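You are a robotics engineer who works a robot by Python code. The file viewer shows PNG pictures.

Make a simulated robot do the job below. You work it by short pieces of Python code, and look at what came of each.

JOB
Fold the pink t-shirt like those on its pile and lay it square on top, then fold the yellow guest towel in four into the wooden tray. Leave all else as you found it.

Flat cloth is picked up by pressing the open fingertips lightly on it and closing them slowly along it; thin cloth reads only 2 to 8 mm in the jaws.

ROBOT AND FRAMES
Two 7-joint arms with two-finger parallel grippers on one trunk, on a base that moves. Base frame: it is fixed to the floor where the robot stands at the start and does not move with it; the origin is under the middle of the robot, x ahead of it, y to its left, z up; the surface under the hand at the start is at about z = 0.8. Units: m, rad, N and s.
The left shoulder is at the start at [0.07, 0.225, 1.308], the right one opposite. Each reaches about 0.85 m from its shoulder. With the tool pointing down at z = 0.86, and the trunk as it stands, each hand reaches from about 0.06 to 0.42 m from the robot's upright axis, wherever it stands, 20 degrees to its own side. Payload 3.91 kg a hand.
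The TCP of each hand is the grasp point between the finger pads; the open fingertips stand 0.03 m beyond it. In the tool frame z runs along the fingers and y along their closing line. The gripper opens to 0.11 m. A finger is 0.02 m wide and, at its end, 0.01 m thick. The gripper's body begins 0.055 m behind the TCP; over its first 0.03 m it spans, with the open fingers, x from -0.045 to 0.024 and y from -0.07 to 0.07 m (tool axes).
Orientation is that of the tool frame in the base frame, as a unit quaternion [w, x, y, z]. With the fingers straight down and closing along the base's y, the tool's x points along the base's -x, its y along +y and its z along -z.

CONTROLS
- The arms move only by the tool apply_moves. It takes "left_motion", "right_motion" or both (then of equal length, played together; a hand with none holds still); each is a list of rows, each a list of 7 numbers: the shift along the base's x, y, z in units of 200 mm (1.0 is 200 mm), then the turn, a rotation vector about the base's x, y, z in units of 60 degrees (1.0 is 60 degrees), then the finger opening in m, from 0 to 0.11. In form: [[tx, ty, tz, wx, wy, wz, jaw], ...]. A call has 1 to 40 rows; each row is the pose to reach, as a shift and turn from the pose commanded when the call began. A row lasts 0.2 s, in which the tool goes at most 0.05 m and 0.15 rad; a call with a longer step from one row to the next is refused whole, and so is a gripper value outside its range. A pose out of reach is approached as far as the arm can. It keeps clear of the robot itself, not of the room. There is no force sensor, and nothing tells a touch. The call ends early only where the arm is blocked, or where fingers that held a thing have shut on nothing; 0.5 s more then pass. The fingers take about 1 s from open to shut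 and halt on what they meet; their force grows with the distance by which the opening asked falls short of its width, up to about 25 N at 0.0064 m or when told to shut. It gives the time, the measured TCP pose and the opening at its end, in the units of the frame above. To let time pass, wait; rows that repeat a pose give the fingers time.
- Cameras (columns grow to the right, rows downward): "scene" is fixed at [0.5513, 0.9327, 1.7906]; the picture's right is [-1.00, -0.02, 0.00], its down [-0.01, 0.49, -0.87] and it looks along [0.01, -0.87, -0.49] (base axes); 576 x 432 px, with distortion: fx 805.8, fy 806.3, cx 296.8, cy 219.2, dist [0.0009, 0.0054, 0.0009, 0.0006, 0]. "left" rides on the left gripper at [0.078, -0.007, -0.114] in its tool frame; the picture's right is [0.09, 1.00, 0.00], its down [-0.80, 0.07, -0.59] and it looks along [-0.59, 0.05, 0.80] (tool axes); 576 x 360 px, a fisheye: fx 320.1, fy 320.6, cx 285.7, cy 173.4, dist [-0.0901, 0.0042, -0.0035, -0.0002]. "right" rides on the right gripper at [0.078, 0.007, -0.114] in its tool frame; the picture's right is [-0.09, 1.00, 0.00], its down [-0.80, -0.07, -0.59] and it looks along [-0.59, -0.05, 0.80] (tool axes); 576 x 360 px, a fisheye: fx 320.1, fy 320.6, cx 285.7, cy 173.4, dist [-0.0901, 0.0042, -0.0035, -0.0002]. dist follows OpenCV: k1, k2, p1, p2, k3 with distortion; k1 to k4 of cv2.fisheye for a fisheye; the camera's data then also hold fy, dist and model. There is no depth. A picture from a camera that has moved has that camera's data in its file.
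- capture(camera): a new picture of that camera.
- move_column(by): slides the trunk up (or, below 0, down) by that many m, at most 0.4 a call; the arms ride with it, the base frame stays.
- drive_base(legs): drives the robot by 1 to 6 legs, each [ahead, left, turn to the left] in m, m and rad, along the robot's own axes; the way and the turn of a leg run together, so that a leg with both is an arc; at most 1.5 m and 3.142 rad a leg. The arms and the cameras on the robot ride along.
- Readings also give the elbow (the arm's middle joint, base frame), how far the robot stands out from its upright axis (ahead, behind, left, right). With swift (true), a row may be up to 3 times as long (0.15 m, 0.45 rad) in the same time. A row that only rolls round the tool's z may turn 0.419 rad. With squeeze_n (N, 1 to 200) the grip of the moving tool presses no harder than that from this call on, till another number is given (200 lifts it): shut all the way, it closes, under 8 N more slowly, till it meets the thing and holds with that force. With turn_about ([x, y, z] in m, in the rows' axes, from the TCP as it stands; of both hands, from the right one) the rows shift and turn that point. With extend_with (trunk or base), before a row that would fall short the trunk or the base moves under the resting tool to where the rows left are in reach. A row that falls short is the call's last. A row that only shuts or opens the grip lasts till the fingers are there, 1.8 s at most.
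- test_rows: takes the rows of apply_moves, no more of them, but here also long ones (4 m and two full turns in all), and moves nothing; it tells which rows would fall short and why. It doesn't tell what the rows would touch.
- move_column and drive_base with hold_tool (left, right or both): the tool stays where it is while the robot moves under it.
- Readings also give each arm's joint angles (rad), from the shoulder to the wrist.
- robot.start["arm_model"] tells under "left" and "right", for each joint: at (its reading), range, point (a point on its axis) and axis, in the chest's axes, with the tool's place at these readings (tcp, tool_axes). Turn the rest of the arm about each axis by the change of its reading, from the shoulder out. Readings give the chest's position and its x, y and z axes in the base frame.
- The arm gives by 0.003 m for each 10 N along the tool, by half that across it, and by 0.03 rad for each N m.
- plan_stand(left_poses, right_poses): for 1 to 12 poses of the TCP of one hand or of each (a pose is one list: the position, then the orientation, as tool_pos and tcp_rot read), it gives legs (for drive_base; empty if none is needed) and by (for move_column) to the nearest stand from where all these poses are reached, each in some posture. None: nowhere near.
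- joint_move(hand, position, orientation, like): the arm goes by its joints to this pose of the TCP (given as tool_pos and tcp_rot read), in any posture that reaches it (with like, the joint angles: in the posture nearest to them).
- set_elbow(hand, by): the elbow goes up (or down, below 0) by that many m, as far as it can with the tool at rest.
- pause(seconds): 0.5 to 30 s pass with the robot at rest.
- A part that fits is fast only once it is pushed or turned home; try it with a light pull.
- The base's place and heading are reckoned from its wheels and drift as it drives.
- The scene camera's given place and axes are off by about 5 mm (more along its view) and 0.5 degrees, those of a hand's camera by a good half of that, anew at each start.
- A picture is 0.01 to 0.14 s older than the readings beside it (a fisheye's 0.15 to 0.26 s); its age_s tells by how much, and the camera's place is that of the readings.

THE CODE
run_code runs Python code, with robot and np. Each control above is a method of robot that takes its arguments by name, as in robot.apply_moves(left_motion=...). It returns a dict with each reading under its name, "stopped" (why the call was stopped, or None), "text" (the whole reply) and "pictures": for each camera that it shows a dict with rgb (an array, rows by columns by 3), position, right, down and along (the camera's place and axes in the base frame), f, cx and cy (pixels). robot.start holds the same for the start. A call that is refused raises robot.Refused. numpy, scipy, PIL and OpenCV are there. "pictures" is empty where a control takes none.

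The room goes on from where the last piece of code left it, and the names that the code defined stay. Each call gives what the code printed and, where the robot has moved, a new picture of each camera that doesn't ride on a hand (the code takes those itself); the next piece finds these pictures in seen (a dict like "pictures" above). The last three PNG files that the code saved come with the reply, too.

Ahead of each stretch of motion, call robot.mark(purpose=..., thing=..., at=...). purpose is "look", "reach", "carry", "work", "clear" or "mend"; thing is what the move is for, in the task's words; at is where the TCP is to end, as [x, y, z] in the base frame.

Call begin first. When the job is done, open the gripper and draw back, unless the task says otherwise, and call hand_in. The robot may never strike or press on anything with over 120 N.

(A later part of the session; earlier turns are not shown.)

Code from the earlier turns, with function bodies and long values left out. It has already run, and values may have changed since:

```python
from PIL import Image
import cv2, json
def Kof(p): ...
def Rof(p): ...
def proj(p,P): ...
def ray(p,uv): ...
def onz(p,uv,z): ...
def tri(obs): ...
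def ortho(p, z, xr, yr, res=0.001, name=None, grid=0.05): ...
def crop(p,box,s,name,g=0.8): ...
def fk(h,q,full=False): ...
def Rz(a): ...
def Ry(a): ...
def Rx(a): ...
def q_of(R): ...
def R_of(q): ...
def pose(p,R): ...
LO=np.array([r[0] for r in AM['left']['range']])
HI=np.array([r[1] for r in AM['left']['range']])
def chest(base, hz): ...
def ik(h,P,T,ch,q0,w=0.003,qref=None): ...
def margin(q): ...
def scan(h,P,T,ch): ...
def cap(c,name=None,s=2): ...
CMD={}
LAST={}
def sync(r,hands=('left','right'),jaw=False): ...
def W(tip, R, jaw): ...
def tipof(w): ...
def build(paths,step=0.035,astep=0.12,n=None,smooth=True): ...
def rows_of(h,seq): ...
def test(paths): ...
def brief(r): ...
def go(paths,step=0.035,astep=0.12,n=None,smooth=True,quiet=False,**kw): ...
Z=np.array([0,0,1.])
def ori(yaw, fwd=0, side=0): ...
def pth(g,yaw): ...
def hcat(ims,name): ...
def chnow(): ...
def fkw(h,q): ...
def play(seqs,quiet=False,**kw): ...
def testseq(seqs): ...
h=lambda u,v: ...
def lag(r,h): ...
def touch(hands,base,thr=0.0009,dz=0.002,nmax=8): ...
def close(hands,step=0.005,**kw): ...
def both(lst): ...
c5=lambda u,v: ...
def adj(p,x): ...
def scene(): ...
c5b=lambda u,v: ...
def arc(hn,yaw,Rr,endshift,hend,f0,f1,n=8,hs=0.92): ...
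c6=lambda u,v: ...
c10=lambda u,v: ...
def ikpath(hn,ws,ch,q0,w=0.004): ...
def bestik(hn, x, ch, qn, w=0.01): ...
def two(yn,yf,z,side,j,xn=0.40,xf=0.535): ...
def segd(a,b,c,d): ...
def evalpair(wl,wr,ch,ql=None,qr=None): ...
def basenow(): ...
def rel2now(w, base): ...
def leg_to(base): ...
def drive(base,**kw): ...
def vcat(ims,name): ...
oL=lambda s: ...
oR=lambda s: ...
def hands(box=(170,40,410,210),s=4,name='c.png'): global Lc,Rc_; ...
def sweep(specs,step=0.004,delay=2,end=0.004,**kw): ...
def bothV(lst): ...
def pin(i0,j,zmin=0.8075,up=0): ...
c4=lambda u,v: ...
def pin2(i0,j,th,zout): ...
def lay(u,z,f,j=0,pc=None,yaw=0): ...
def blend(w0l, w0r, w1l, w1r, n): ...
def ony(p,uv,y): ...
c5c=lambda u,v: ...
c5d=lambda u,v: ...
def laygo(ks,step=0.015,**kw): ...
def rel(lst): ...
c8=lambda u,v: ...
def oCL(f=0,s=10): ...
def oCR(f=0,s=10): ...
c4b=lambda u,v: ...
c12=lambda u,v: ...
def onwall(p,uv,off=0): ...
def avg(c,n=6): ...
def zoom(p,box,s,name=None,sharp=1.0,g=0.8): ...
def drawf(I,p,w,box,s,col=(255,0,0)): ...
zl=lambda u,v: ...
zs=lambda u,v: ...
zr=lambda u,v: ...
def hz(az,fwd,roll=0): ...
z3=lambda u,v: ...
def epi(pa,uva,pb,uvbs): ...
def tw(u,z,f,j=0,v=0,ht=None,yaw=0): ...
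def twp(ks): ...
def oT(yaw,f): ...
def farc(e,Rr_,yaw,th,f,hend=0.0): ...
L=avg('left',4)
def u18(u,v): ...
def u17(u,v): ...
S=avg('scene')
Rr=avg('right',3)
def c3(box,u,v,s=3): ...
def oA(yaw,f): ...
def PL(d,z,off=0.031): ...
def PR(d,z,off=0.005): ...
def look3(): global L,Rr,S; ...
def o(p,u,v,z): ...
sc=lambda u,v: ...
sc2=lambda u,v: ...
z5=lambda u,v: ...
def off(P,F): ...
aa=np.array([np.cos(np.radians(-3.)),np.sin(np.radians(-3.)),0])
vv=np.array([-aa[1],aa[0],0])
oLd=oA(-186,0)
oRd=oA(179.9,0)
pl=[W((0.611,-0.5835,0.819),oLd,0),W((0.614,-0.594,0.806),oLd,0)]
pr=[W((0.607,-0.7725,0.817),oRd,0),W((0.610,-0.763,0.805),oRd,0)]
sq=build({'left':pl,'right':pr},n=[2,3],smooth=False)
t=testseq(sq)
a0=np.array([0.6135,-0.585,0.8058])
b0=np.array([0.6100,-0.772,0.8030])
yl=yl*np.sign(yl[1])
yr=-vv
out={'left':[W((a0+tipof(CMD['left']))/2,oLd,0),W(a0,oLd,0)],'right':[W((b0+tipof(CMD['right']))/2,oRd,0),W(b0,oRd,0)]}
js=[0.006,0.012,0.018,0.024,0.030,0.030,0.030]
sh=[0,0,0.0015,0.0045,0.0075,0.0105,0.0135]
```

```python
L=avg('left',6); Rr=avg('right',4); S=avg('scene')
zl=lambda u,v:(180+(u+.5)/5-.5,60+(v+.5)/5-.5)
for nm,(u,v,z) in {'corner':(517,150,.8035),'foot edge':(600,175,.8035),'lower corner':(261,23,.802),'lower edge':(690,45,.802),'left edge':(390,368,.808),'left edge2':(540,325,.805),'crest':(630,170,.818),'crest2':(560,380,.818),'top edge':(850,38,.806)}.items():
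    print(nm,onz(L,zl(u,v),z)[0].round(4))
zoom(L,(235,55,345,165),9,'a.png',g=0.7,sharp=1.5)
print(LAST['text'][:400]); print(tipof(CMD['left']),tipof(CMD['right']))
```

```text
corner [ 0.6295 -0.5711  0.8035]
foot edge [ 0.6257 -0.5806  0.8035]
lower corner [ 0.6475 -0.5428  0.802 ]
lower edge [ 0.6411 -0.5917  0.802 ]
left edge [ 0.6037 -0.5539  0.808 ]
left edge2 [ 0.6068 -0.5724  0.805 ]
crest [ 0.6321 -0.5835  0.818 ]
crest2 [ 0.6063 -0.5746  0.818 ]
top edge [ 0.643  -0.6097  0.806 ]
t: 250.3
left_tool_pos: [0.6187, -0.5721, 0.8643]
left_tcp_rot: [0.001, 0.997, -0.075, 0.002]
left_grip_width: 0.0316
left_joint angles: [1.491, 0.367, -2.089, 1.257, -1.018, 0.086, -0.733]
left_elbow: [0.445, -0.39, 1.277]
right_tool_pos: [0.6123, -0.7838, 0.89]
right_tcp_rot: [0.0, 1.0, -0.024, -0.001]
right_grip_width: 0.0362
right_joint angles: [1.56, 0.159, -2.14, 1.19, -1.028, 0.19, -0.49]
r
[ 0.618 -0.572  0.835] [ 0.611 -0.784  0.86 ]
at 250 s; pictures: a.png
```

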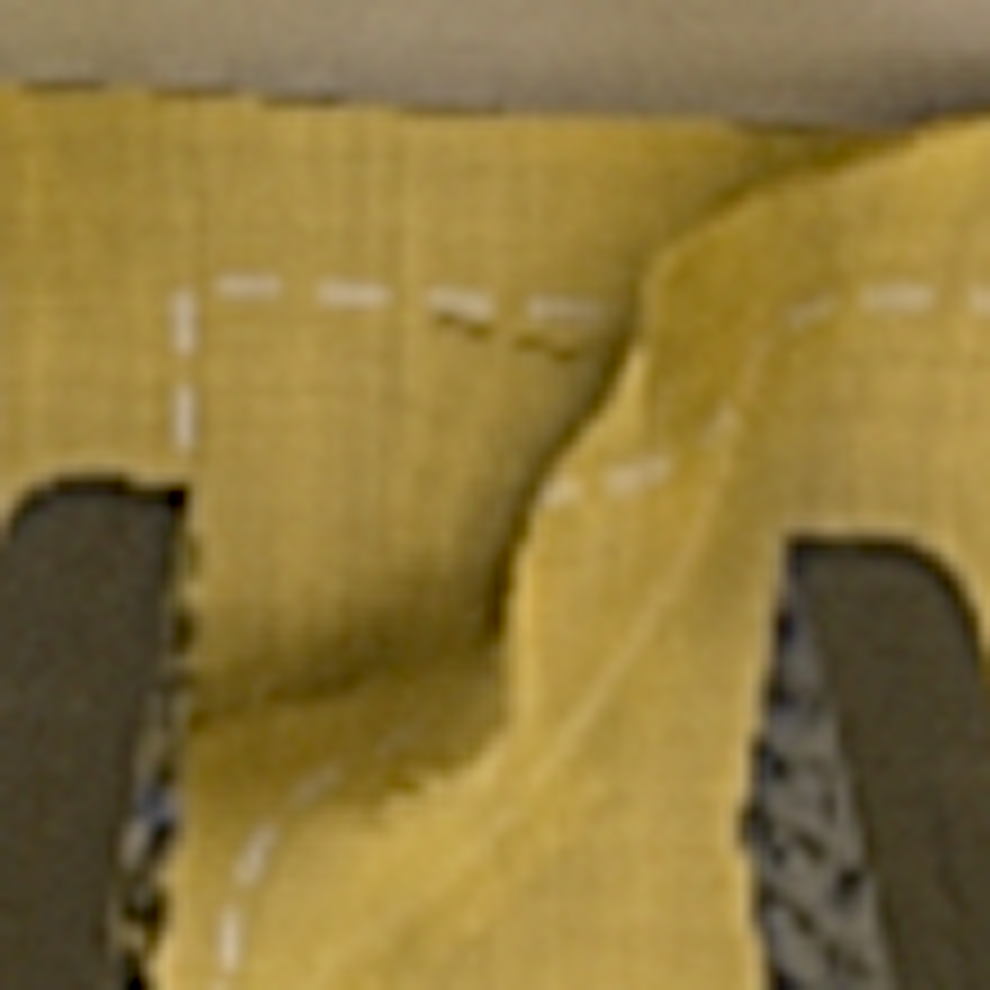

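```python
L=avg('left',24)
g=L['rgb'][70:150,265:325].astype(np.float32).sum(2)
g=cv2.resize(g,None,fx=13,fy=13,interpolation=cv2.INTER_CUBIC)
hp=g-cv2.GaussianBlur(g,(0,0),45)
I1=Image.fromarray(np.clip(128+hp*7,0,255).astype(np.uint8)).convert('RGB')
I2=zoom(L,(265,70,325,150),13,g=0.7)
hcat([I1,I2],'a.png')
S=avg('scene',24); zoom(S,(258,262,302,292),22,'b.png',g=0.7)
```

```text
at 250 s; pictures: a.png, b.png
```

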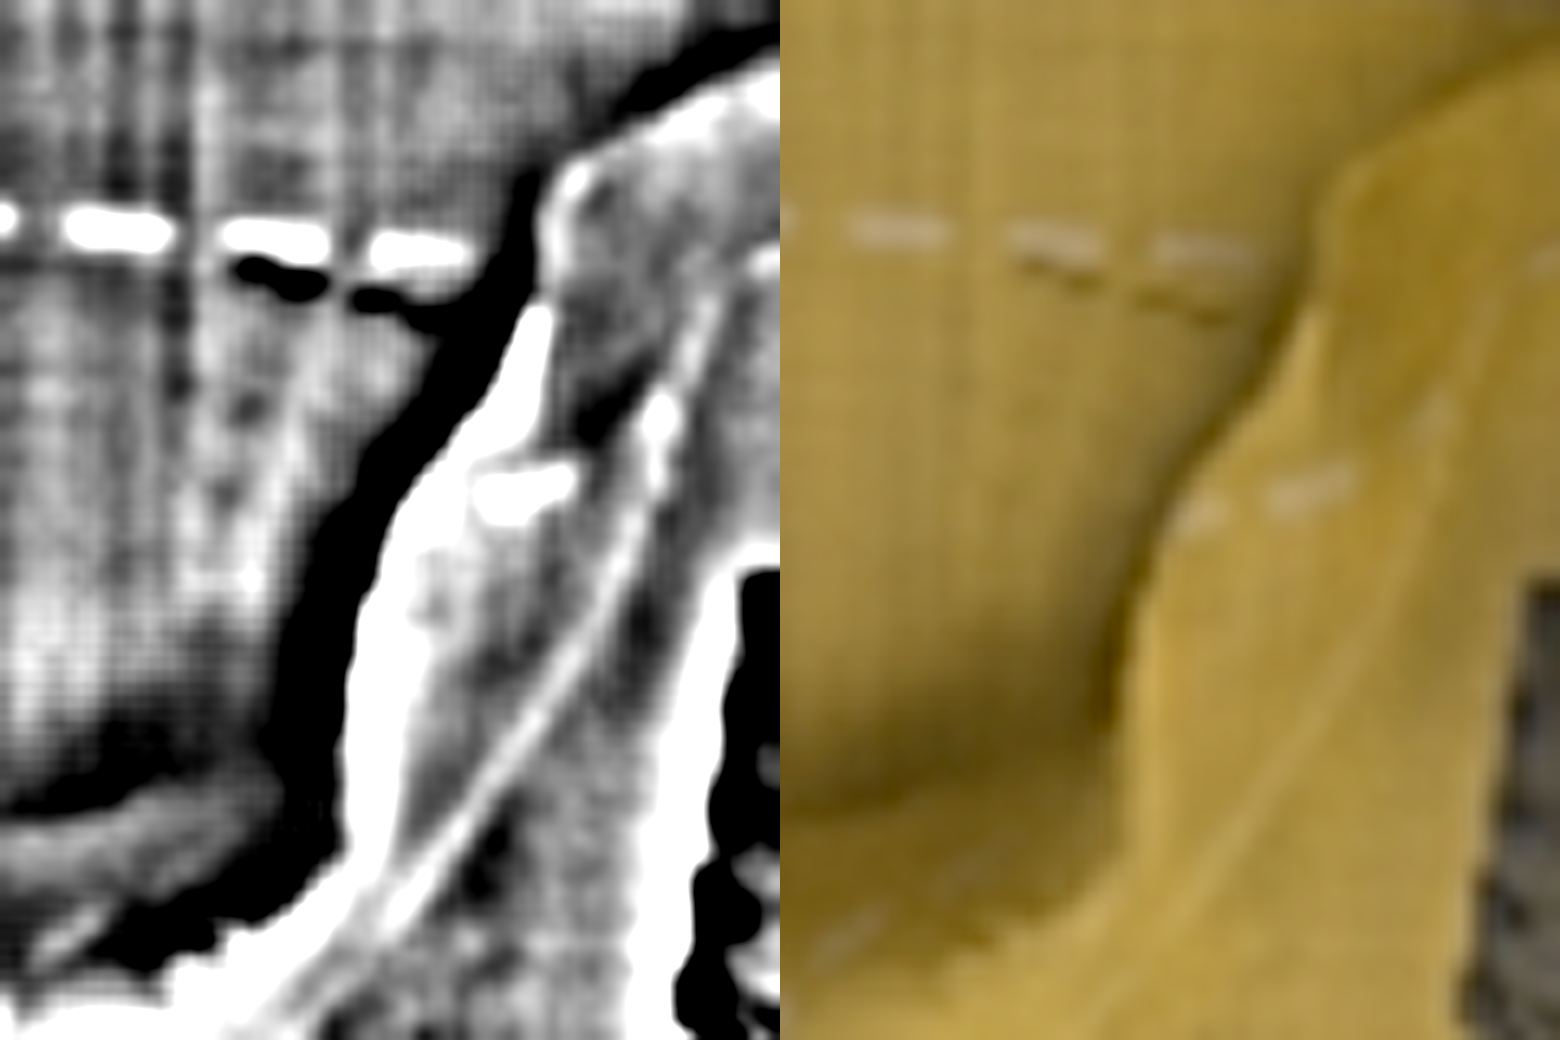

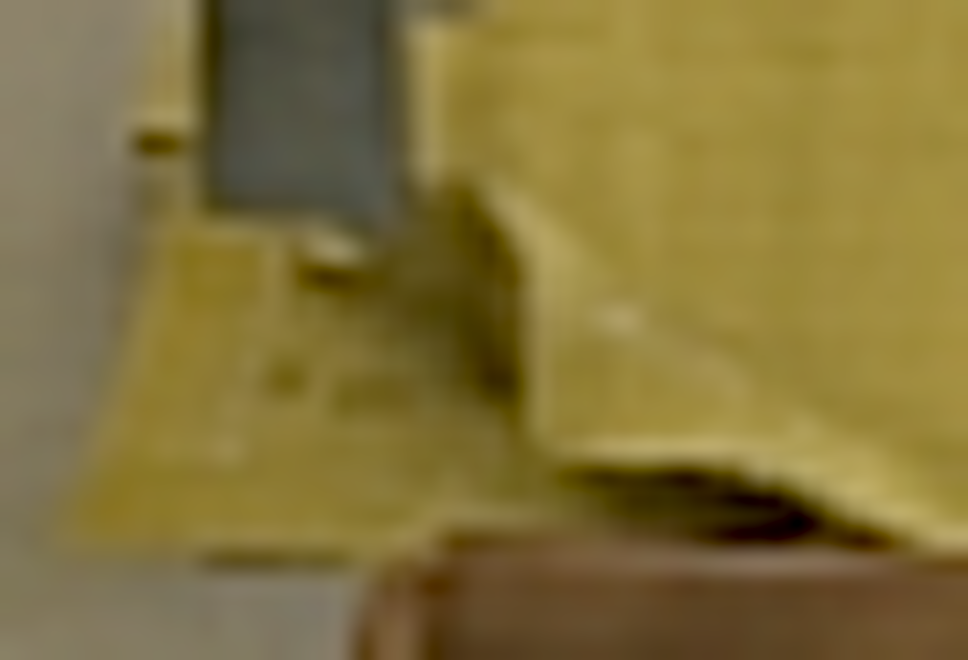

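```python
oS=oA(-203,0); e=-oS[:,1]; e=e*np.sign(e[1]); print(e)
P1=np.array([0.6225,-0.5795,0]); j0=0.026; C0=P1-e*j0/2
robot.mark(purpose='mend',thing='yellow guest towel (smooth the left corner)',at=[C0[0],C0[1],0.832])
go({'left':[W(C0+e*0.008+Z*0.820,oS,j0),W(C0+e*0.002+Z*0.808,oS,j0),W(C0+Z*0.8022,oS,j0)]},n=[3,2,2])
L=avg('left',6); zoom(L,(215,55,365,185),7,'a.png',g=0.7)
```

```text
[ 0.42893513  0.90333529 -0.        ]
left tip [ 0.6177 -0.5909  0.8025] err [0.0008 0.0004 0.0003] aerr 0.006 jaw 0.0256 q [1.445, 0.265, -2.164, 1.155, -0.941, 0.124, -0.995] el [0.449, -0.419, 1.263]
right tip [ 0.6121 -0.7839  0.8597] err [ 0.0012  0.0001 -0.0003] aerr 0.006 jaw 0.0362 q [1.56, 0.159, -2.142, 1.189, -1.028, 0.19, -0.49] el [0.429, -0.962, 1.297]
t 252.0 stopped None chest [0.0809, -0.687, 1.3103] base [0.0719, -0.6853, -0.053]
at 252 s; pictures: scene, a.png
```

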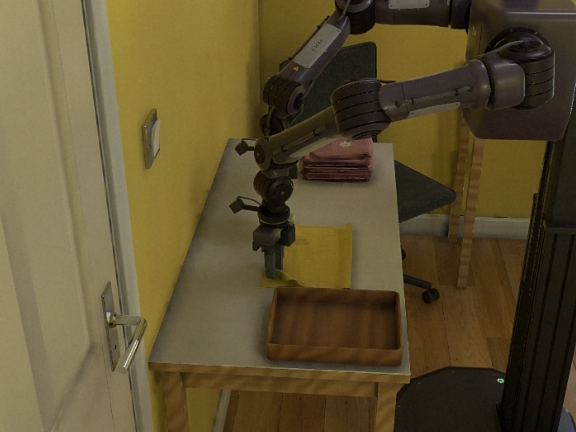

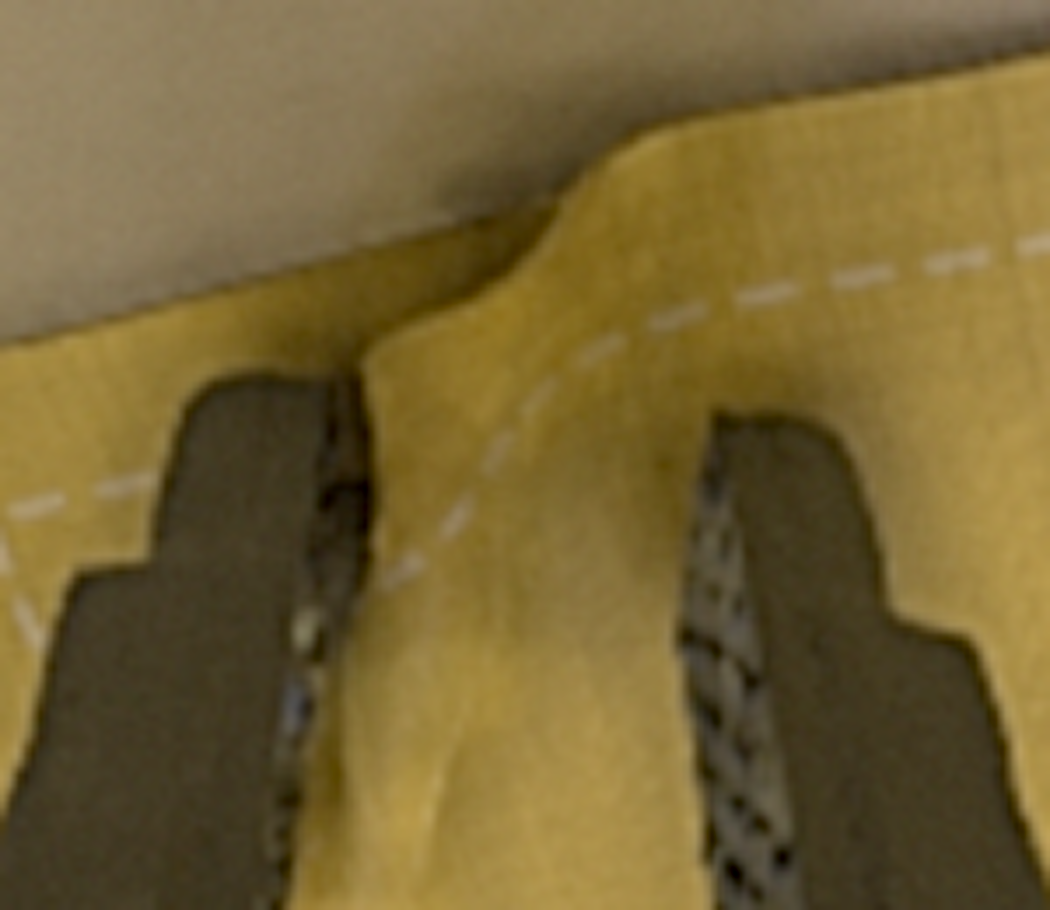

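```python
rows=[]
js=[0.026,0.032,0.038,0.044,0.050,0.056,0.056,0.056]; sh=[0,0,0,0.003,0.006,0.009,0.012,0.015]
for j,s in zip(js,sh): rows.append(W(C0+e*s+Z*0.8015,oS,j))
play({'left':rows})
L=avg('left',6); zoom(L,(185,55,385,195),5,'a.png',g=0.7); S=avg('scene',8); zoom(S,(258,235,318,295),14,'b.png',g=0.7)
```

```text
left tip [ 0.6238 -0.5789  0.8024] err [ 0.0005 -0.001   0.0009] aerr 0.008 jaw 0.0553 q [1.447, 0.281, -2.171, 1.134, -0.934, 0.143, -1.026] el [0.449, -0.414, 1.263]
right tip [ 0.6118 -0.7841  0.86  ] err [ 0.0009 -0.0001  0.    ] aerr 0.005 jaw 0.0362 q [1.56, 0.157, -2.142, 1.187, -1.028, 0.192, -0.49] el [0.429, -0.962, 1.297]
t 254.2 stopped None chest [0.0802, -0.6872, 1.3103] base [0.0719, -0.6853, -0.053]
at 254 s; pictures: scene, a.png, b.png
```

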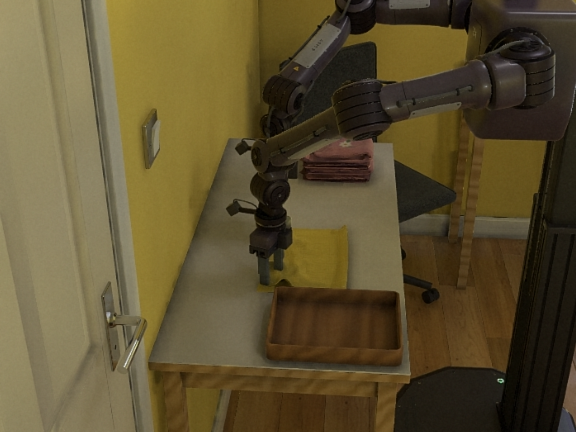

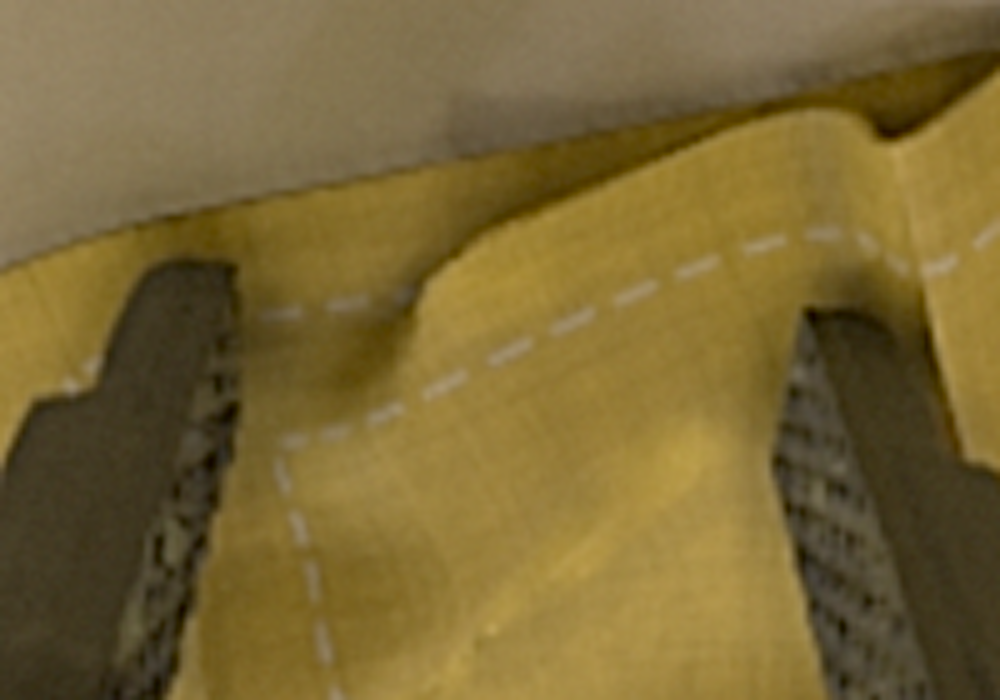

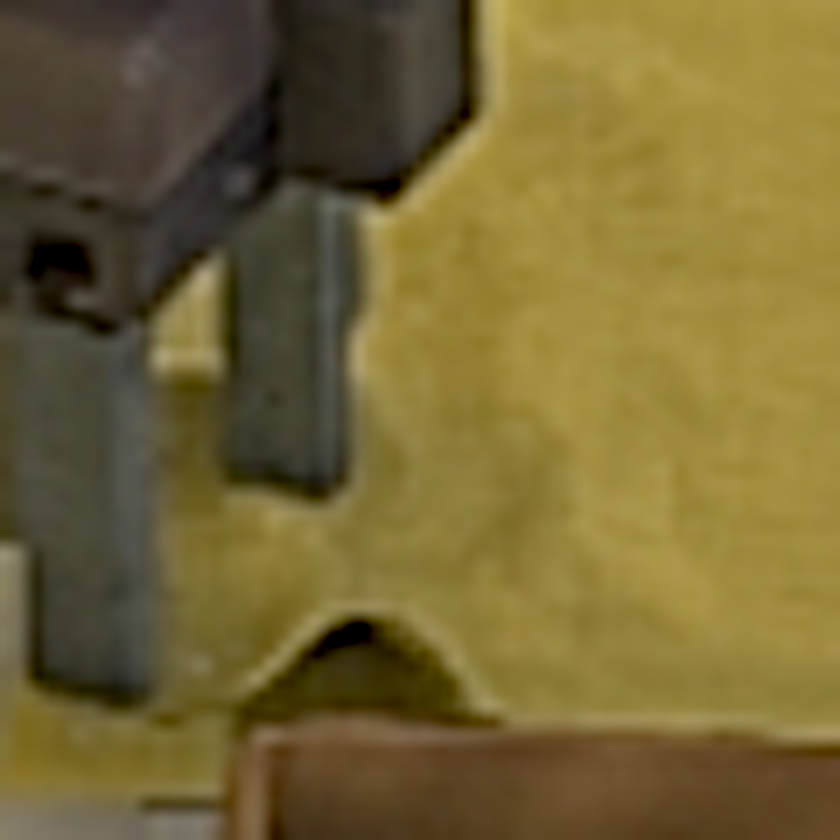

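```python
robot.mark(purpose='clear',thing='yellow guest towel',at=[0.62,-0.60,0.92])
go({'left':[W(C0+e*0.015+Z*0.825,oS,0.056),W((0.62,-0.60,0.89),oA(-180,0),0.04)]},step=0.025)
look3()
A=ortho(L,0.803,(0.42,0.70),(-0.84,-0.48),0.0004); B=ortho(Rr,0.803,(0.42,0.70),(-0.84,-0.48),0.0004); hcat([A,B],'a.png')
vcat([crop(L,(0,0,576,220),2,'t.png'),crop(Rr,(0,0,576,220),2,'t.png')],'b.png'); zoom(S,(245,205,365,295),8,'c.png')
```

```text
left tip [ 0.6209 -0.5994  0.8897] err [ 0.0009  0.0006 -0.0003] aerr 0.002 jaw 0.0398 q [1.578, 0.346, -2.023, 1.312, -1.134, 0.113, -0.565] el [0.449, -0.397, 1.304]
right tip [ 0.6121 -0.784   0.86  ] err [0.0012 0.     0.    ] aerr 0.005 jaw 0.0362 q [1.571, 0.152, -2.162, 1.194, -1.011, 0.206, -0.476] el [0.429, -0.96, 1.3]
t 255.7 stopped None chest [0.0809, -0.6871, 1.3107] base [0.0719, -0.6853, -0.053]
at 256 s; pictures: scene, t.png, b.png, c.png
```

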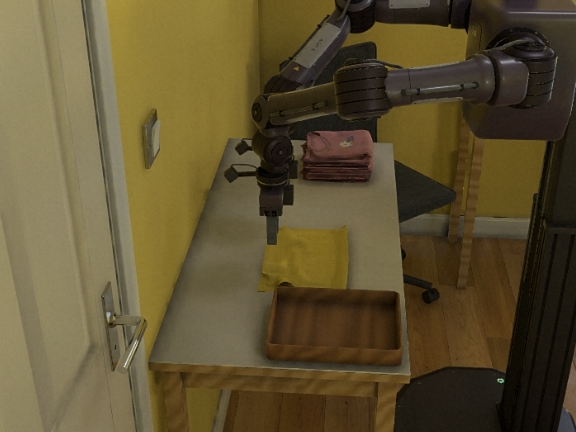

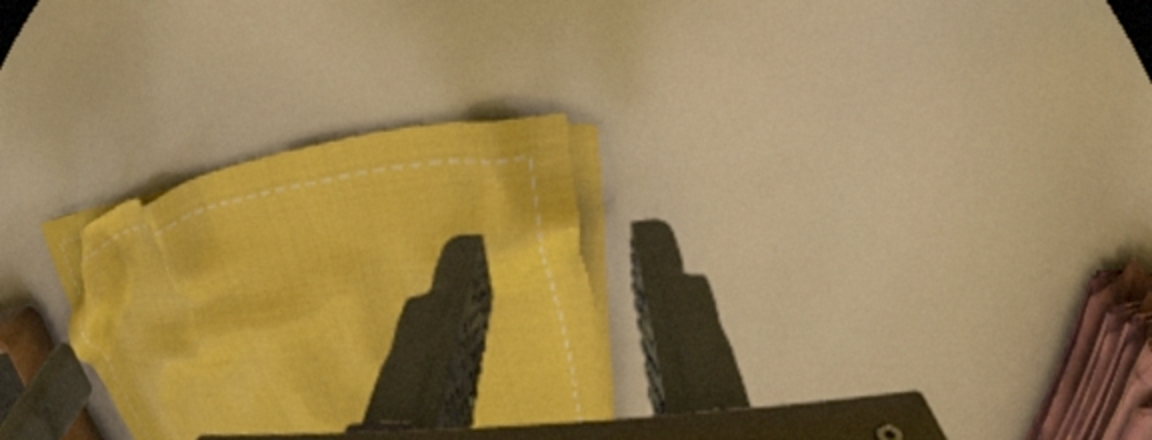

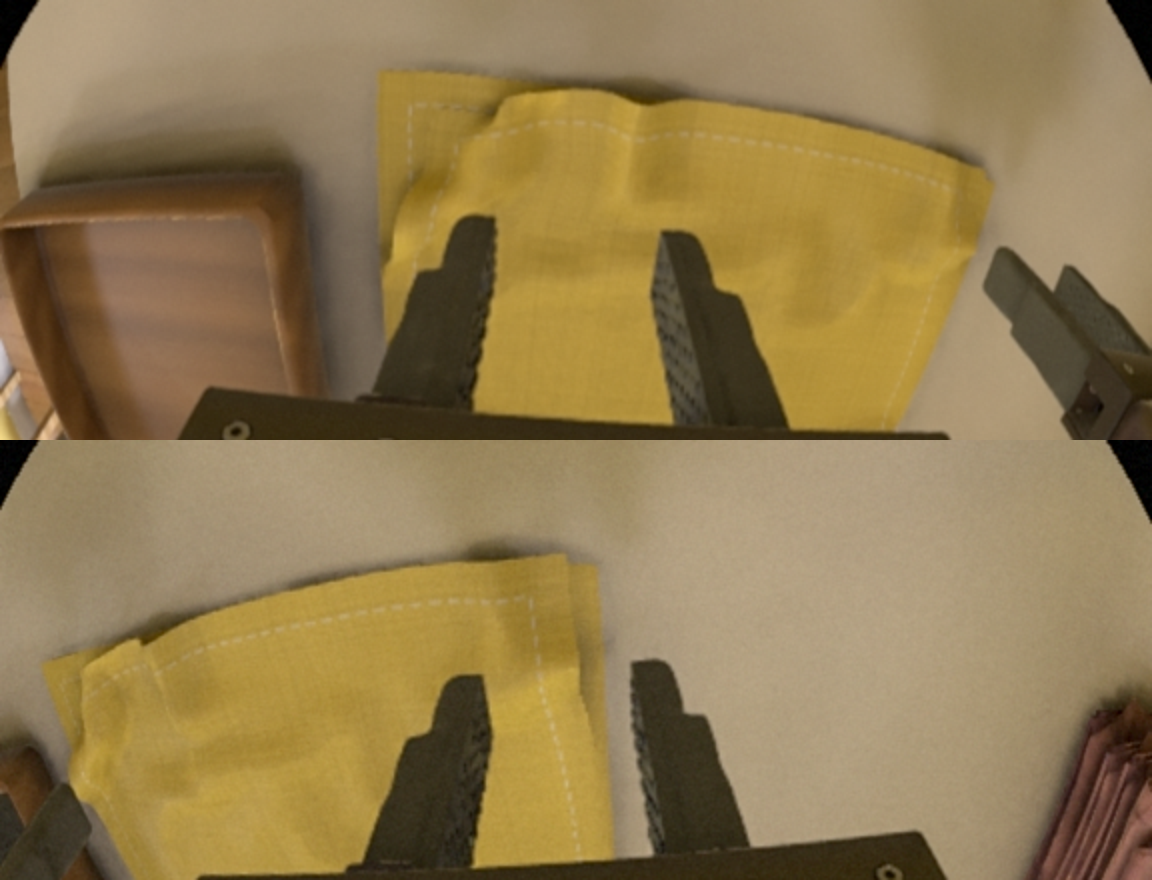

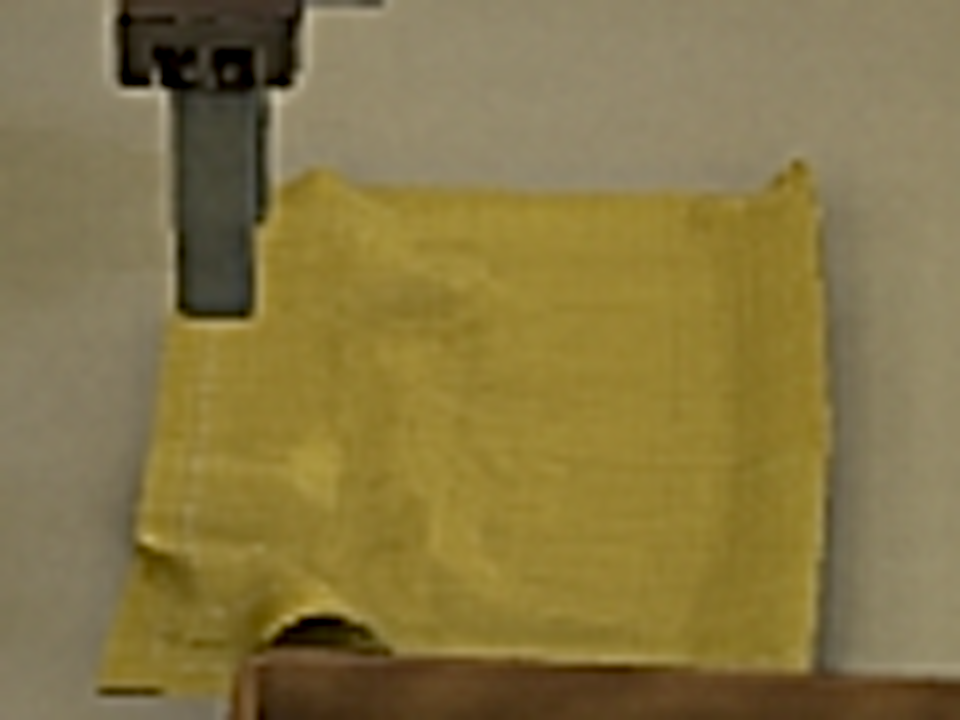

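```python
L=avg('left',12)
A=ortho(L,0.803,(0.42,0.70),(-0.84,-0.48),0.0004); B=ortho(Rr,0.803,(0.42,0.70),(-0.84,-0.48),0.0004); hcat([A,B],'a.png')
zoom(L,(180,25,340,150),7,'b.png',g=0.7)
ortho(S,0.803,(0.34,0.70),(-0.86,-0.16),0.0005,'c.png')
```

```text
at 256 s; pictures: a.png, b.png, c.png
```

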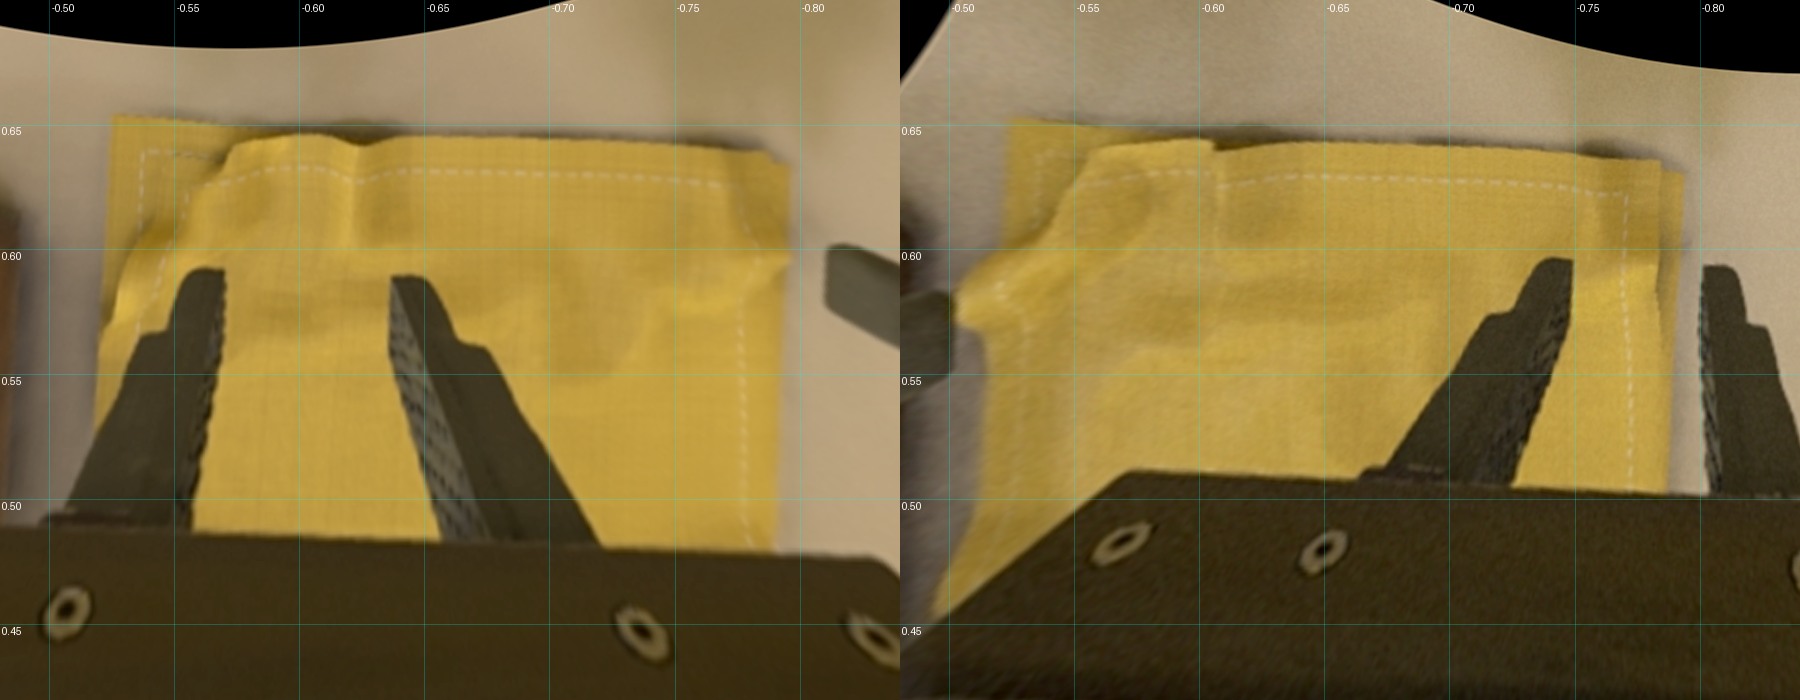

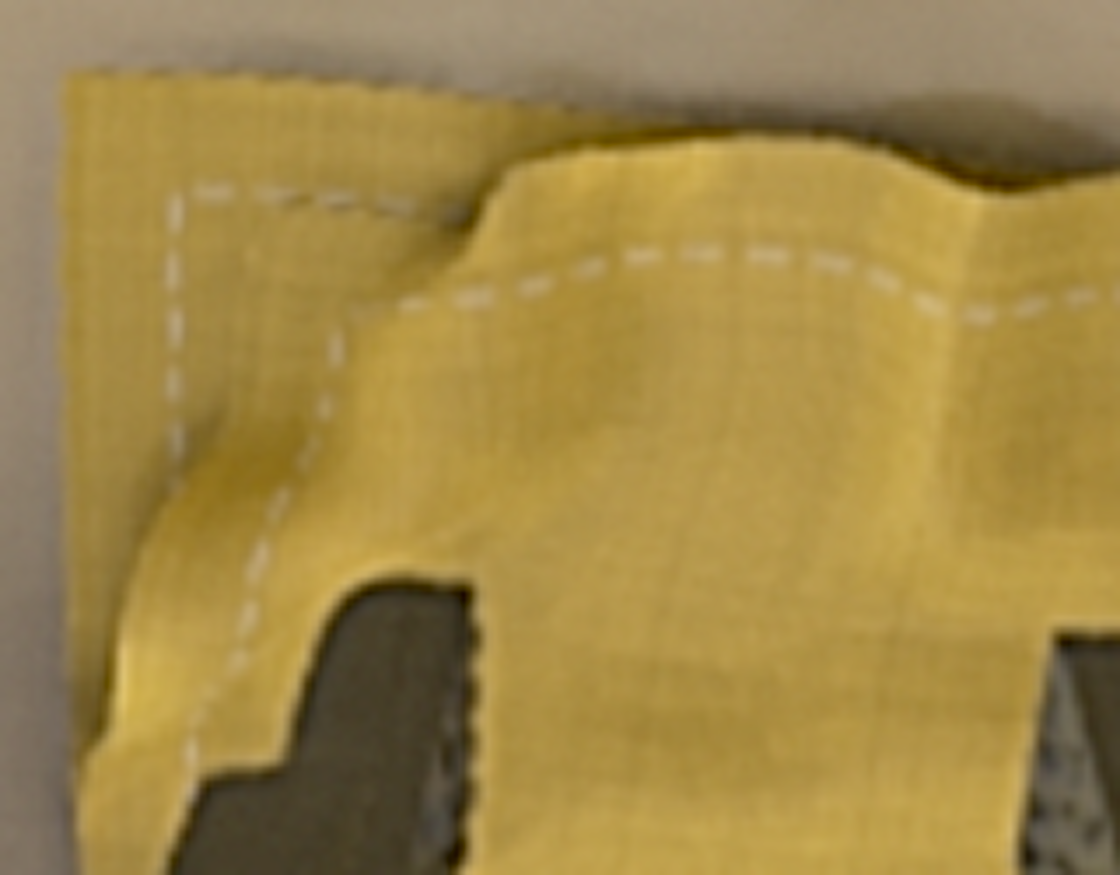

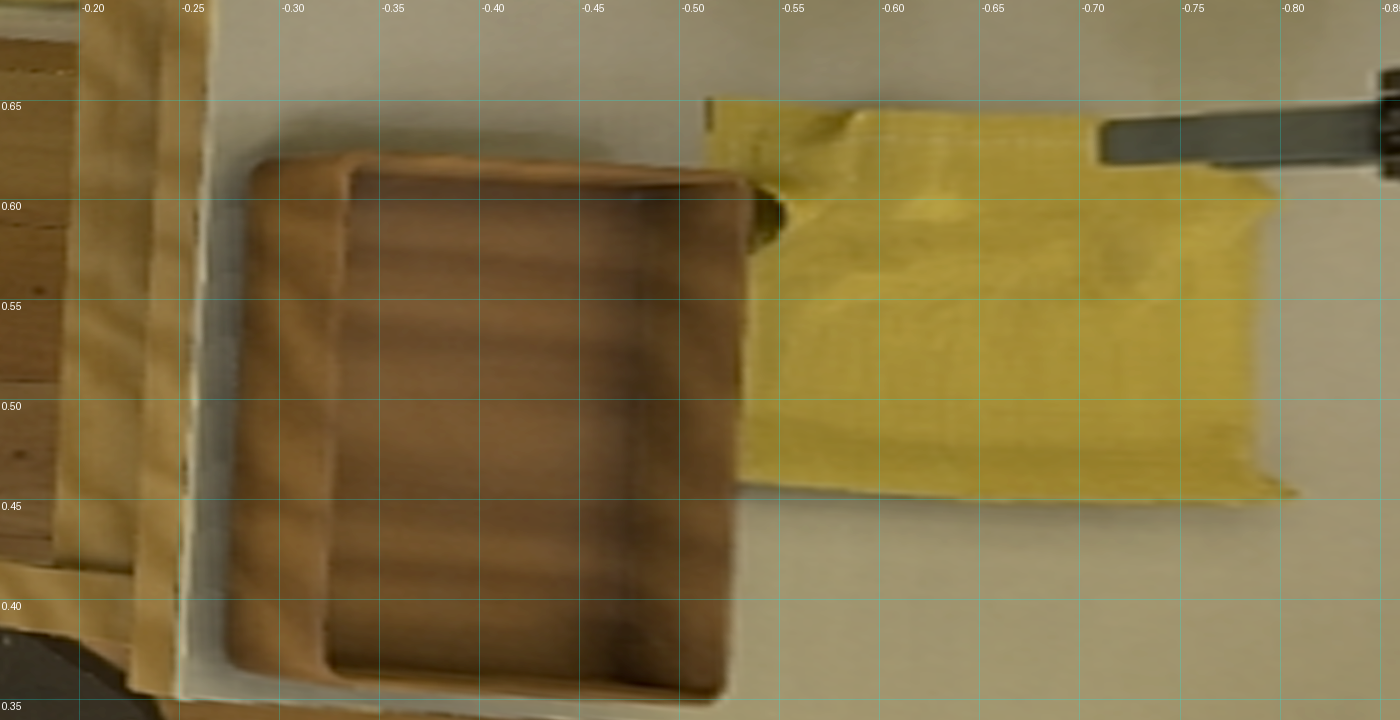

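```python
print(LO,HI)
qL=np.array(LAST['left_joint angles']); qR=np.array(LAST['right_joint angles'])
def pair(opt,xf,y,z,gap=0.14,s=0):
    f=np.array([xf,y,z]); n_=f-aa*gap
    if opt=='A': return W(f,oL(s),0),W(n_,oR(s),0)
    return W(n_,ori(0,0,s),0),W(f,ori(180,0,s),0)
def nominal(opt):
    if opt=='A': return np.array([1.4,0.6,-1.9,1.5,-1.0,0,-0.5]),np.array([1.4,0.4,-1.9,1.5,-1.0,0,2.4])
    return np.array([1.4,0.4,-1.9,1.5,-1.0,0,2.4]),np.array([1.4,0.6,-1.9,1.5,-1.0,0,-0.5])
for opt,hds in (('A',(-3,-20,-38)),('B',(-3,15,30))):
  for hd in hds:
    for dy in (-0.3,-0.2,-0.1,0,0.1,0.2,0.3):   # base y - hand y
        res=[]
        for xf,z in ((0.618,0.802),(0.58,0.95),(0.559,0.82)):
            wl,wr=pair(opt,xf,-0.66,z); ql,qr,er,mg,d=evalpair(wl,wr,chest((0.075,-0.66+dy,hd),1.31),*nominal(opt)); res.append((er,mg,d))
        res=np.array(res)
        if res[:,0].max()<0.003: print(opt,hd,dy,'err %.4f'%res[:,0].max(),'margin',res[:,1].round(2),'dist',res[:,2].round(3))
```

```text
[-1.15192 -0.40143 -2.56563  0.03491 -1.46608 -2.00713 -3.00197] [2.96706 2.56563 2.56563 2.51327 1.46608 2.00713 3.00197]
A -20 0 err 0.0013 margin [0.14 0.   0.16] dist [0.121 0.128 0.126]
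A -20 0.1 err 0.0006 margin [0.24 0.05 0.24] dist [0.118 0.125 0.124]
A -38 0.1 err 0.0009 margin [0.07 0.12 0.17] dist [0.141 0.14  0.136]
A -38 0.2 err 0.0007 margin [0.23 0.29 0.27] dist [0.133 0.134 0.135]
A -38 0.3 err 0.0027 margin [0.26 0.31 0.31] dist [0.092 0.12  0.129]
B 15 -0.1 err 0.0005 margin [0.27 0.13 0.27] dist [0.118 0.122 0.124]
B 15 0 err 0.0007 margin [0.2  0.01 0.2 ] dist [0.122 0.131 0.127]
B 15 0.1 err 0.0012 margin [0.03 0.01 0.06] dist [0.141 0.134 0.123]
B 30 -0.2 err 0.0004 margin [0.28 0.32 0.3 ] dist [0.129 0.128 0.132]
B 30 -0.1 err 0.0007 margin [0.21 0.28 0.24] dist [0.135 0.138 0.135]
B 30 0 err 0.0011 margin [0.04 0.03 0.09] dist [0.141 0.14  0.134]
at 256 s; pictures: none, as the robot has not moved
```

```python
for bx_ in (0.075,0.095):
 for hd in (25,30,35):
  for dy in (-0.28,-0.24,-0.2,-0.15,-0.08,-0.04):
    res=[]
    for xf,z in (((0.618,0.802),(0.58,0.95)) if dy>-0.1 else ((0.559,0.95),(0.559,0.82))):
        wl,wr=pair('B',xf,-0.66,z); ql,qr,er,mg,d=evalpair(wl,wr,chest((bx_,-0.66+dy,hd),1.31),*nominal('B')); res.append((er,mg,d))
    res=np.array(res); print(bx_,hd,dy,'err %.4f'%res[:,0].max(),'margin',res[:,1].round(2),'dist',res[:,2].round(3),ql.round(1),qr.round(1))
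```

```text
0.075 25 -0.28 err 0.0032 margin [0.22 0.07] dist [0.112 0.102] [ 1.3  0.5 -1.9  1.6 -1.1 -0.2  2.1] [ 1.3 -0.3 -2.2  0.5 -1.1  0.4 -0.1]
0.075 25 -0.24 err 0.0007 margin [0.31 0.29] dist [0.119 0.128] [ 1.3  0.4 -1.9  1.6 -1.1 -0.2  2.2] [ 1.3 -0.1 -1.9  0.7 -1.2  0.  -0.2]
0.075 25 -0.2 err 0.0004 margin [0.32 0.31] dist [0.124 0.129] [ 1.3  0.3 -1.9  1.6 -1.2 -0.3  2.3] [ 1.3  0.1 -1.9  1.  -1.1 -0.  -0.1]
0.075 25 -0.15 err 0.0004 margin [0.28 0.29] dist [0.129 0.13 ] [ 1.3  0.2 -1.9  1.6 -1.2 -0.3  2.4] [ 1.4  0.3 -1.9  1.2 -1.1 -0.1 -0.1]
0.075 25 -0.08 err 0.0006 margin [0.22 0.21] dist [0.131 0.136] [ 1.7 -0.  -1.9  1.7 -1.2  0.1  2.8] [ 1.8  0.5 -2.1  1.7 -1.1  0.2  0.1]
0.075 25 -0.04 err 0.0008 margin [0.18 0.17] dist [0.132 0.139] [ 1.7 -0.2 -1.9  1.6 -1.2  0.1  2.8] [ 1.8  0.6 -2.1  1.8 -1.2  0.1  0. ]
0.075 30 -0.28 err 0.0011 margin [0.31 0.28] dist [0.118 0.127] [ 1.3  0.4 -1.9  1.5 -1.1 -0.2  2.1] [ 1.3 -0.1 -1.9  0.6 -1.2  0.1 -0.2]
0.075 30 -0.24 err 0.0004 margin [0.32 0.32] dist [0.124 0.131] [ 1.3  0.3 -1.9  1.5 -1.1 -0.2  2.2] [ 1.3  0.1 -1.9  0.9 -1.1  0.  -0.1]
0.075 30 -0.2 err 0.0004 margin [0.32 0.3 ] dist [0.128 0.132] [ 1.3  0.2 -1.9  1.5 -1.2 -0.2  2.3] [ 1.3  0.2 -1.9  1.1 -1.1 -0.  -0. ]
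0.075 30 -0.15 err 0.0005 margin [0.31 0.28] dist [0.134 0.134] [ 1.3  0.1 -1.9  1.5 -1.2 -0.2  2.4] [ 1.4  0.4 -1.9  1.3 -1.1 -0.1 -0. ]
0.075 30 -0.08 err 0.0008 margin [0.18 0.25] dist [0.135 0.139] [ 1.7 -0.1 -1.9  1.6 -1.2  0.1  2.7] [ 1.8  0.7 -2.1  1.7 -1.2  0.1  0.1]
0.075 30 -0.04 err 0.0011 margin [0.09 0.14] dist [0.134 0.14 ] [ 1.7 -0.3 -1.9  1.5 -1.2  0.1  2.8] [ 1.8  0.8 -2.1  1.8 -1.2  0.1  0. ]
0.075 35 -0.28 err 0.0004 margin [0.32 0.31] dist [0.123 0.132] [ 1.3  0.2 -1.9  1.4 -1.1 -0.2  2.1] [ 1.3  0.1 -1.9  0.8 -1.2  0.  -0.1]
0.075 35 -0.24 err 0.0003 margin [0.33 0.31] dist [0.128 0.134] [ 1.3  0.2 -1.9  1.4 -1.2 -0.2  2.2] [ 1.3  0.2 -1.9  1.1 -1.1 -0.  -0. ]
0.075 35 -0.2 err 0.0004 margin [0.32 0.29] dist [0.133 0.136] [ 1.3  0.1 -1.9  1.4 -1.2 -0.2  2.2] [ 1.4  0.4 -1.9  1.3 -1.1 -0.1  0. ]
0.075 35 -0.15 err 0.0005 margin [0.3  0.26] dist [0.138 0.138] [ 1.3 -0.  -1.9  1.4 -1.2 -0.2  2.3] [ 1.3  0.5 -1.9  1.4 -1.1 -0.1  0. ]
0.075 35 -0.08 err 0.0011 margin [0.08 0.15] dist [0.138 0.14 ] [ 1.7 -0.2 -1.9  1.5 -1.2  0.1  2.7] [ 1.8  0.8 -2.1  1.8 -1.2  0.1  0.1]
0.075 35 -0.04 err 0.0010 margin [0.05 0.05] dist [0.141 0.141] [ 1.7 -0.4 -1.9  1.4 -1.2  0.1  2.7] [ 1.8  0.9 -2.1  1.9 -1.2  0.   0. ]
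0.095 25 -0.28 err 0.0022 margin [0.24 0.12] dist [0.114 0.121] [ 1.3  0.6 -1.9  1.7 -1.1 -0.3  2.2] [ 1.3 -0.3 -1.9  0.5 -1.2  0.1 -0.2]
0.095 25 -0.24 err 0.0006 margin [0.31 0.29] dist [0.119 0.129] [ 1.3  0.5 -1.9  1.7 -1.1 -0.3  2.3] [ 1.3 -0.1 -1.9  0.8 -1.2 -0.  -0.1]
0.095 25 -0.2 err 0.0004 margin [0.32 0.31] dist [0.124 0.128] [ 1.3  0.4 -1.9  1.7 -1.2 -0.3  2.4] [ 1.3  0.1 -1.9  1.1 -1.1 -0.  -0. ]
0.095 25 -0.15 err 0.0005 margin [0.23 0.29] dist [0.129 0.129] [ 1.3  0.2 -1.9  1.6 -1.2 -0.3  2.5] [ 1.4  0.3 -1.9  1.3 -1.1 -0.1 -0. ]
0.095 25 -0.08 err 0.0006 margin [0.23 0.16] dist [0.132 0.136] [ 1.7 -0.  -1.9  1.8 -1.2  0.1  2.8] [ 1.8  0.5 -2.1  1.7 -1.1  0.1  0.1]
0.095 25 -0.04 err 0.0007 margin [0.19 0.11] dist [0.132 0.14 ] [ 1.7 -0.1 -1.9  1.7 -1.2  0.1  2.9] [ 1.8  0.6 -2.1  1.8 -1.2  0.1  0.1]
0.095 30 -0.28 err 0.0007 margin [0.32 0.29] dist [0.119 0.131] [ 1.3  0.4 -1.9  1.6 -1.1 -0.2  2.1] [ 1.3 -0.1 -1.9  0.7 -1.2  0.  -0.1]
0.095 30 -0.24 err 0.0004 margin [0.32 0.32] dist [0.124 0.131] [ 1.3  0.3 -1.9  1.6 -1.1 -0.2  2.2] [ 1.3  0.1 -1.9  1.  -1.1 -0.  -0. ]
0.095 30 -0.2 err 0.0004 margin [0.32 0.31] dist [0.128 0.132] [ 1.3  0.2 -1.9  1.6 -1.2 -0.3  2.3] [ 1.4  0.2 -1.9  1.2 -1.1 -0.1  0. ]
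0.095 30 -0.15 err 0.0005 margin [0.28 0.28] dist [0.134 0.133] [ 1.3  0.1 -1.9  1.6 -1.2 -0.3  2.4] [ 1.4  0.4 -1.9  1.4 -1.1 -0.1  0. ]
0.095 30 -0.08 err 0.0007 margin [0.21 0.22] dist [0.135 0.14 ] [ 1.7 -0.1 -1.9  1.7 -1.2  0.1  2.8] [ 1.8  0.7 -2.1  1.8 -1.2  0.1  0.1]
0.095 30 -0.04 err 0.0009 margin [0.13 0.17] dist [0.134 0.14 ] [ 1.7 -0.2 -1.9  1.6 -1.2  0.1  2.8] [ 1.8  0.8 -2.1  1.9 -1.2  0.   0.1]
0.095 35 -0.28 err 0.0004 margin [0.33 0.32] dist [0.124 0.133] [ 1.3  0.3 -1.9  1.5 -1.1 -0.2  2.1] [ 1.3  0.1 -1.9  0.9 -1.1  0.  -0. ]
0.095 35 -0.24 err 0.0003 margin [0.33 0.31] dist [0.129 0.134] [ 1.3  0.2 -1.9  1.5 -1.2 -0.2  2.2] [ 1.3  0.2 -1.9  1.1 -1.1 -0.   0. ]
0.095 35 -0.2 err 0.0004 margin [0.32 0.3 ] dist [0.133 0.136] [ 1.3  0.1 -1.9  1.5 -1.2 -0.2  2.3] [ 1.4  0.4 -1.9  1.3 -1.1 -0.1  0.1]
0.095 35 -0.15 err 0.0005 margin [0.31 0.27] dist [0.138 0.137] [ 1.3  0.  -1.9  1.5 -1.2 -0.3  2.4] [ 1.3  0.5 -1.9  1.5 -1.1 -0.2  0.1]
0.095 35 -0.08 err 0.0009 margin [0.13 0.18] dist [0.137 0.14 ] [ 1.7 -0.2 -1.9  1.6 -1.2  0.1  2.7] [ 1.8  0.8 -2.1  1.9 -1.2  0.   0.1]
0.095 35 -0.04 err 0.0010 margin [0.1  0.08] dist [0.141 0.14 ] [ 1.7 -0.3 -1.9  1.5 -1.2  0.1  2.8] [ 1.8  1.  -2.1  2.  -1.2 -0.   0.1]
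at 256 s; pictures: none, as the robot has not moved
```

```python
B1=(0.085,-0.755,30.)
wl=W((0.485,-0.595,0.88),ori(0),0.04); wr=W((0.615,-0.745,0.875),ori(179.9),0.04)
b0=basenow(); ql,qr=None,None; ql,qr=nominal('B')
for s in np.linspace(0,1,5):
    b=tuple(np.array(b0)*(1-s)+np.array(B1)*s); ql,qr,er,mg,d=evalpair(wl,wr,chest(b,1.31),ql,qr); print(np.round(b,3),'%.4f %.2f %.3f'%(er,mg,d),ql.round(2),qr.round(2))
pl=[W((0.55,-0.585,0.885),ori(-90),0.04),wl]; pr=[W((0.613,-0.765,0.868),ori(179.9),0.04),wr]
sq=build({'left':pl,'right':pr},step=0.03,astep=0.145); print(len(sq['left']),testseq(sq)); print(leg_to(B1))
```

```text
[ 0.072 -0.685 -3.037] 0.0006 0.19 0.183 [ 1.48  0.55 -1.92  1.82 -1.2  -0.17  2.81] [ 1.5   0.08 -2.01  1.06 -1.15  0.15 -0.54]
[ 0.075 -0.703  5.222] 0.0005 0.27 0.189 [ 1.5   0.4  -1.94  1.72 -1.19 -0.13  2.73] [ 1.52  0.28 -2.01  1.25 -1.13  0.1  -0.41]
[ 0.078 -0.72  13.482] 0.0004 0.28 0.195 [ 1.5   0.26 -1.95  1.62 -1.18 -0.08  2.64] [ 1.53  0.47 -2.    1.41 -1.12  0.04 -0.32]
[ 0.082 -0.738 21.741] 0.0004 0.28 0.199 [ 1.5   0.11 -1.95  1.5  -1.18 -0.04  2.53] [ 1.52  0.66 -1.98  1.55 -1.13 -0.03 -0.25]
[ 0.085 -0.755 30.   ] 0.0005 0.27 0.199 [ 1.49 -0.03 -1.94  1.38 -1.19 -0.01  2.41] [ 1.49  0.86 -1.94  1.66 -1.15 -0.09 -0.2 ]
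22 every row is in reach
[-0.0035595298278724235, -0.07182428244293376, 0.5765987755982989]
at 256 s; pictures: scene
```

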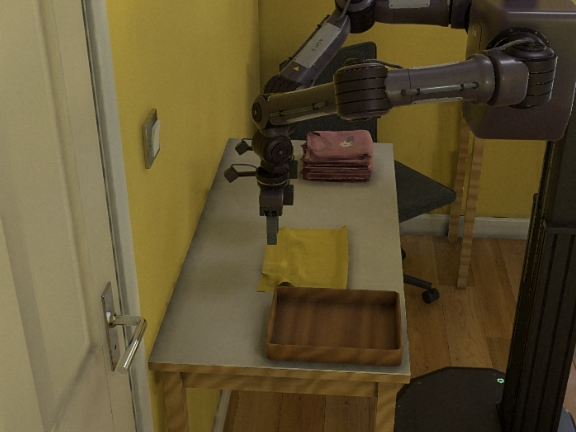

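```python
robot.mark(purpose='reach',thing='yellow guest towel (middle line, for the second fold)',at=[0.485,-0.595,0.91])
play(sq)
Lp=avg('left',4)
r=drive(B1,hold_tool='both'); print(r['text'])
look3()
vcat([crop(L,(0,0,576,220),2,'t.png'),crop(Rr,(0,0,576,220),2,'t.png')],'b.png')
A=ortho(L,0.803,(0.40,0.70),(-0.84,-0.46),0.0005); B=ortho(Rr,0.803,(0.40,0.70),(-0.84,-0.46),0.0005); hcat([A,B],'a.png'); zoom(S,(245,195,375,295),7,'c.png')
```

```text
left tip [ 0.4857 -0.5941  0.8795] err [ 0.0007  0.0009 -0.0005] aerr 0.004 jaw 0.0398 q [1.349, 0.6, -1.759, 1.831, -1.311, -0.26, 2.784] el [0.415, -0.326, 1.25]
right tip [ 0.6161 -0.7447  0.8752] err [0.0012 0.0004 0.0002] aerr 0.007 jaw 0.0392 q [1.578, 0.054, -2.131, 1.124, -1.059, 0.237, -0.44] el [0.432, -0.93, 1.302]
t 260.5 stopped None chest [0.0804, -0.6863, 1.3102] base [0.0719, -0.6853, -0.053]
left tip [ 0.4868 -0.5991  0.8791] err [0. 0. 0.] aerr 0.0 jaw 0.0398 q [1.388, 0.019, -1.798, 1.377, -1.309, -0.138, 2.354] el [0.3, -0.394, 1.251]
right tip [ 0.6158 -0.7504  0.8744] err [0. 0. 0.] aerr 0.0 jaw 0.0392 q [1.644, 0.812, -2.15, 1.705, -1.042, -0.019, -0.113] el [0.55, -0.99, 1.316]
t 266.1 stopped None chest [0.0926, -0.7553, 1.3103] base [0.0885, -0.7558, 0.512]
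t: 266.1
left_tool_pos: [0.4869, -0.5991, 0.9091]
left_tcp_rot: [-0.002, 0.032, 0.999, 0.0]
left_grip_width: 0.0398
left_joint angles: [1.388, 0.019, -1.798, 1.377, -1.309, -0.138, 2.354]
left_elbow: [0.3, -0.394, 1.251]
right_tool_pos: [0.6159, -0.7504, 0.9044]
right_tcp_rot: [0.0, 0.999, -0.035, -0.001]
right_grip_width: 0.0392
right_joint angles: [1.644, 0.812, -2.15, 1.705, -1.042, -0.019, -0.113]
right_elbow: [0.55, -0.99, 1.316]
trunk travel left (down, up): [-0.805, 0.135]
robot x, y, heading: [0.0885, -0.7558, 0.512]
stands out: [0.55, 0.26, 0.28, 0.51]
chest position: [0.0926, -0.7553, 1.3103]
chest axes: [[0.871, 0.4912, -0.0044], [-0.4912, 0.8711, 0.0015], [0.0046, 0.0009, 1.0]]
at 266 s; pictures: scene, b.png, a.png, c.png
```

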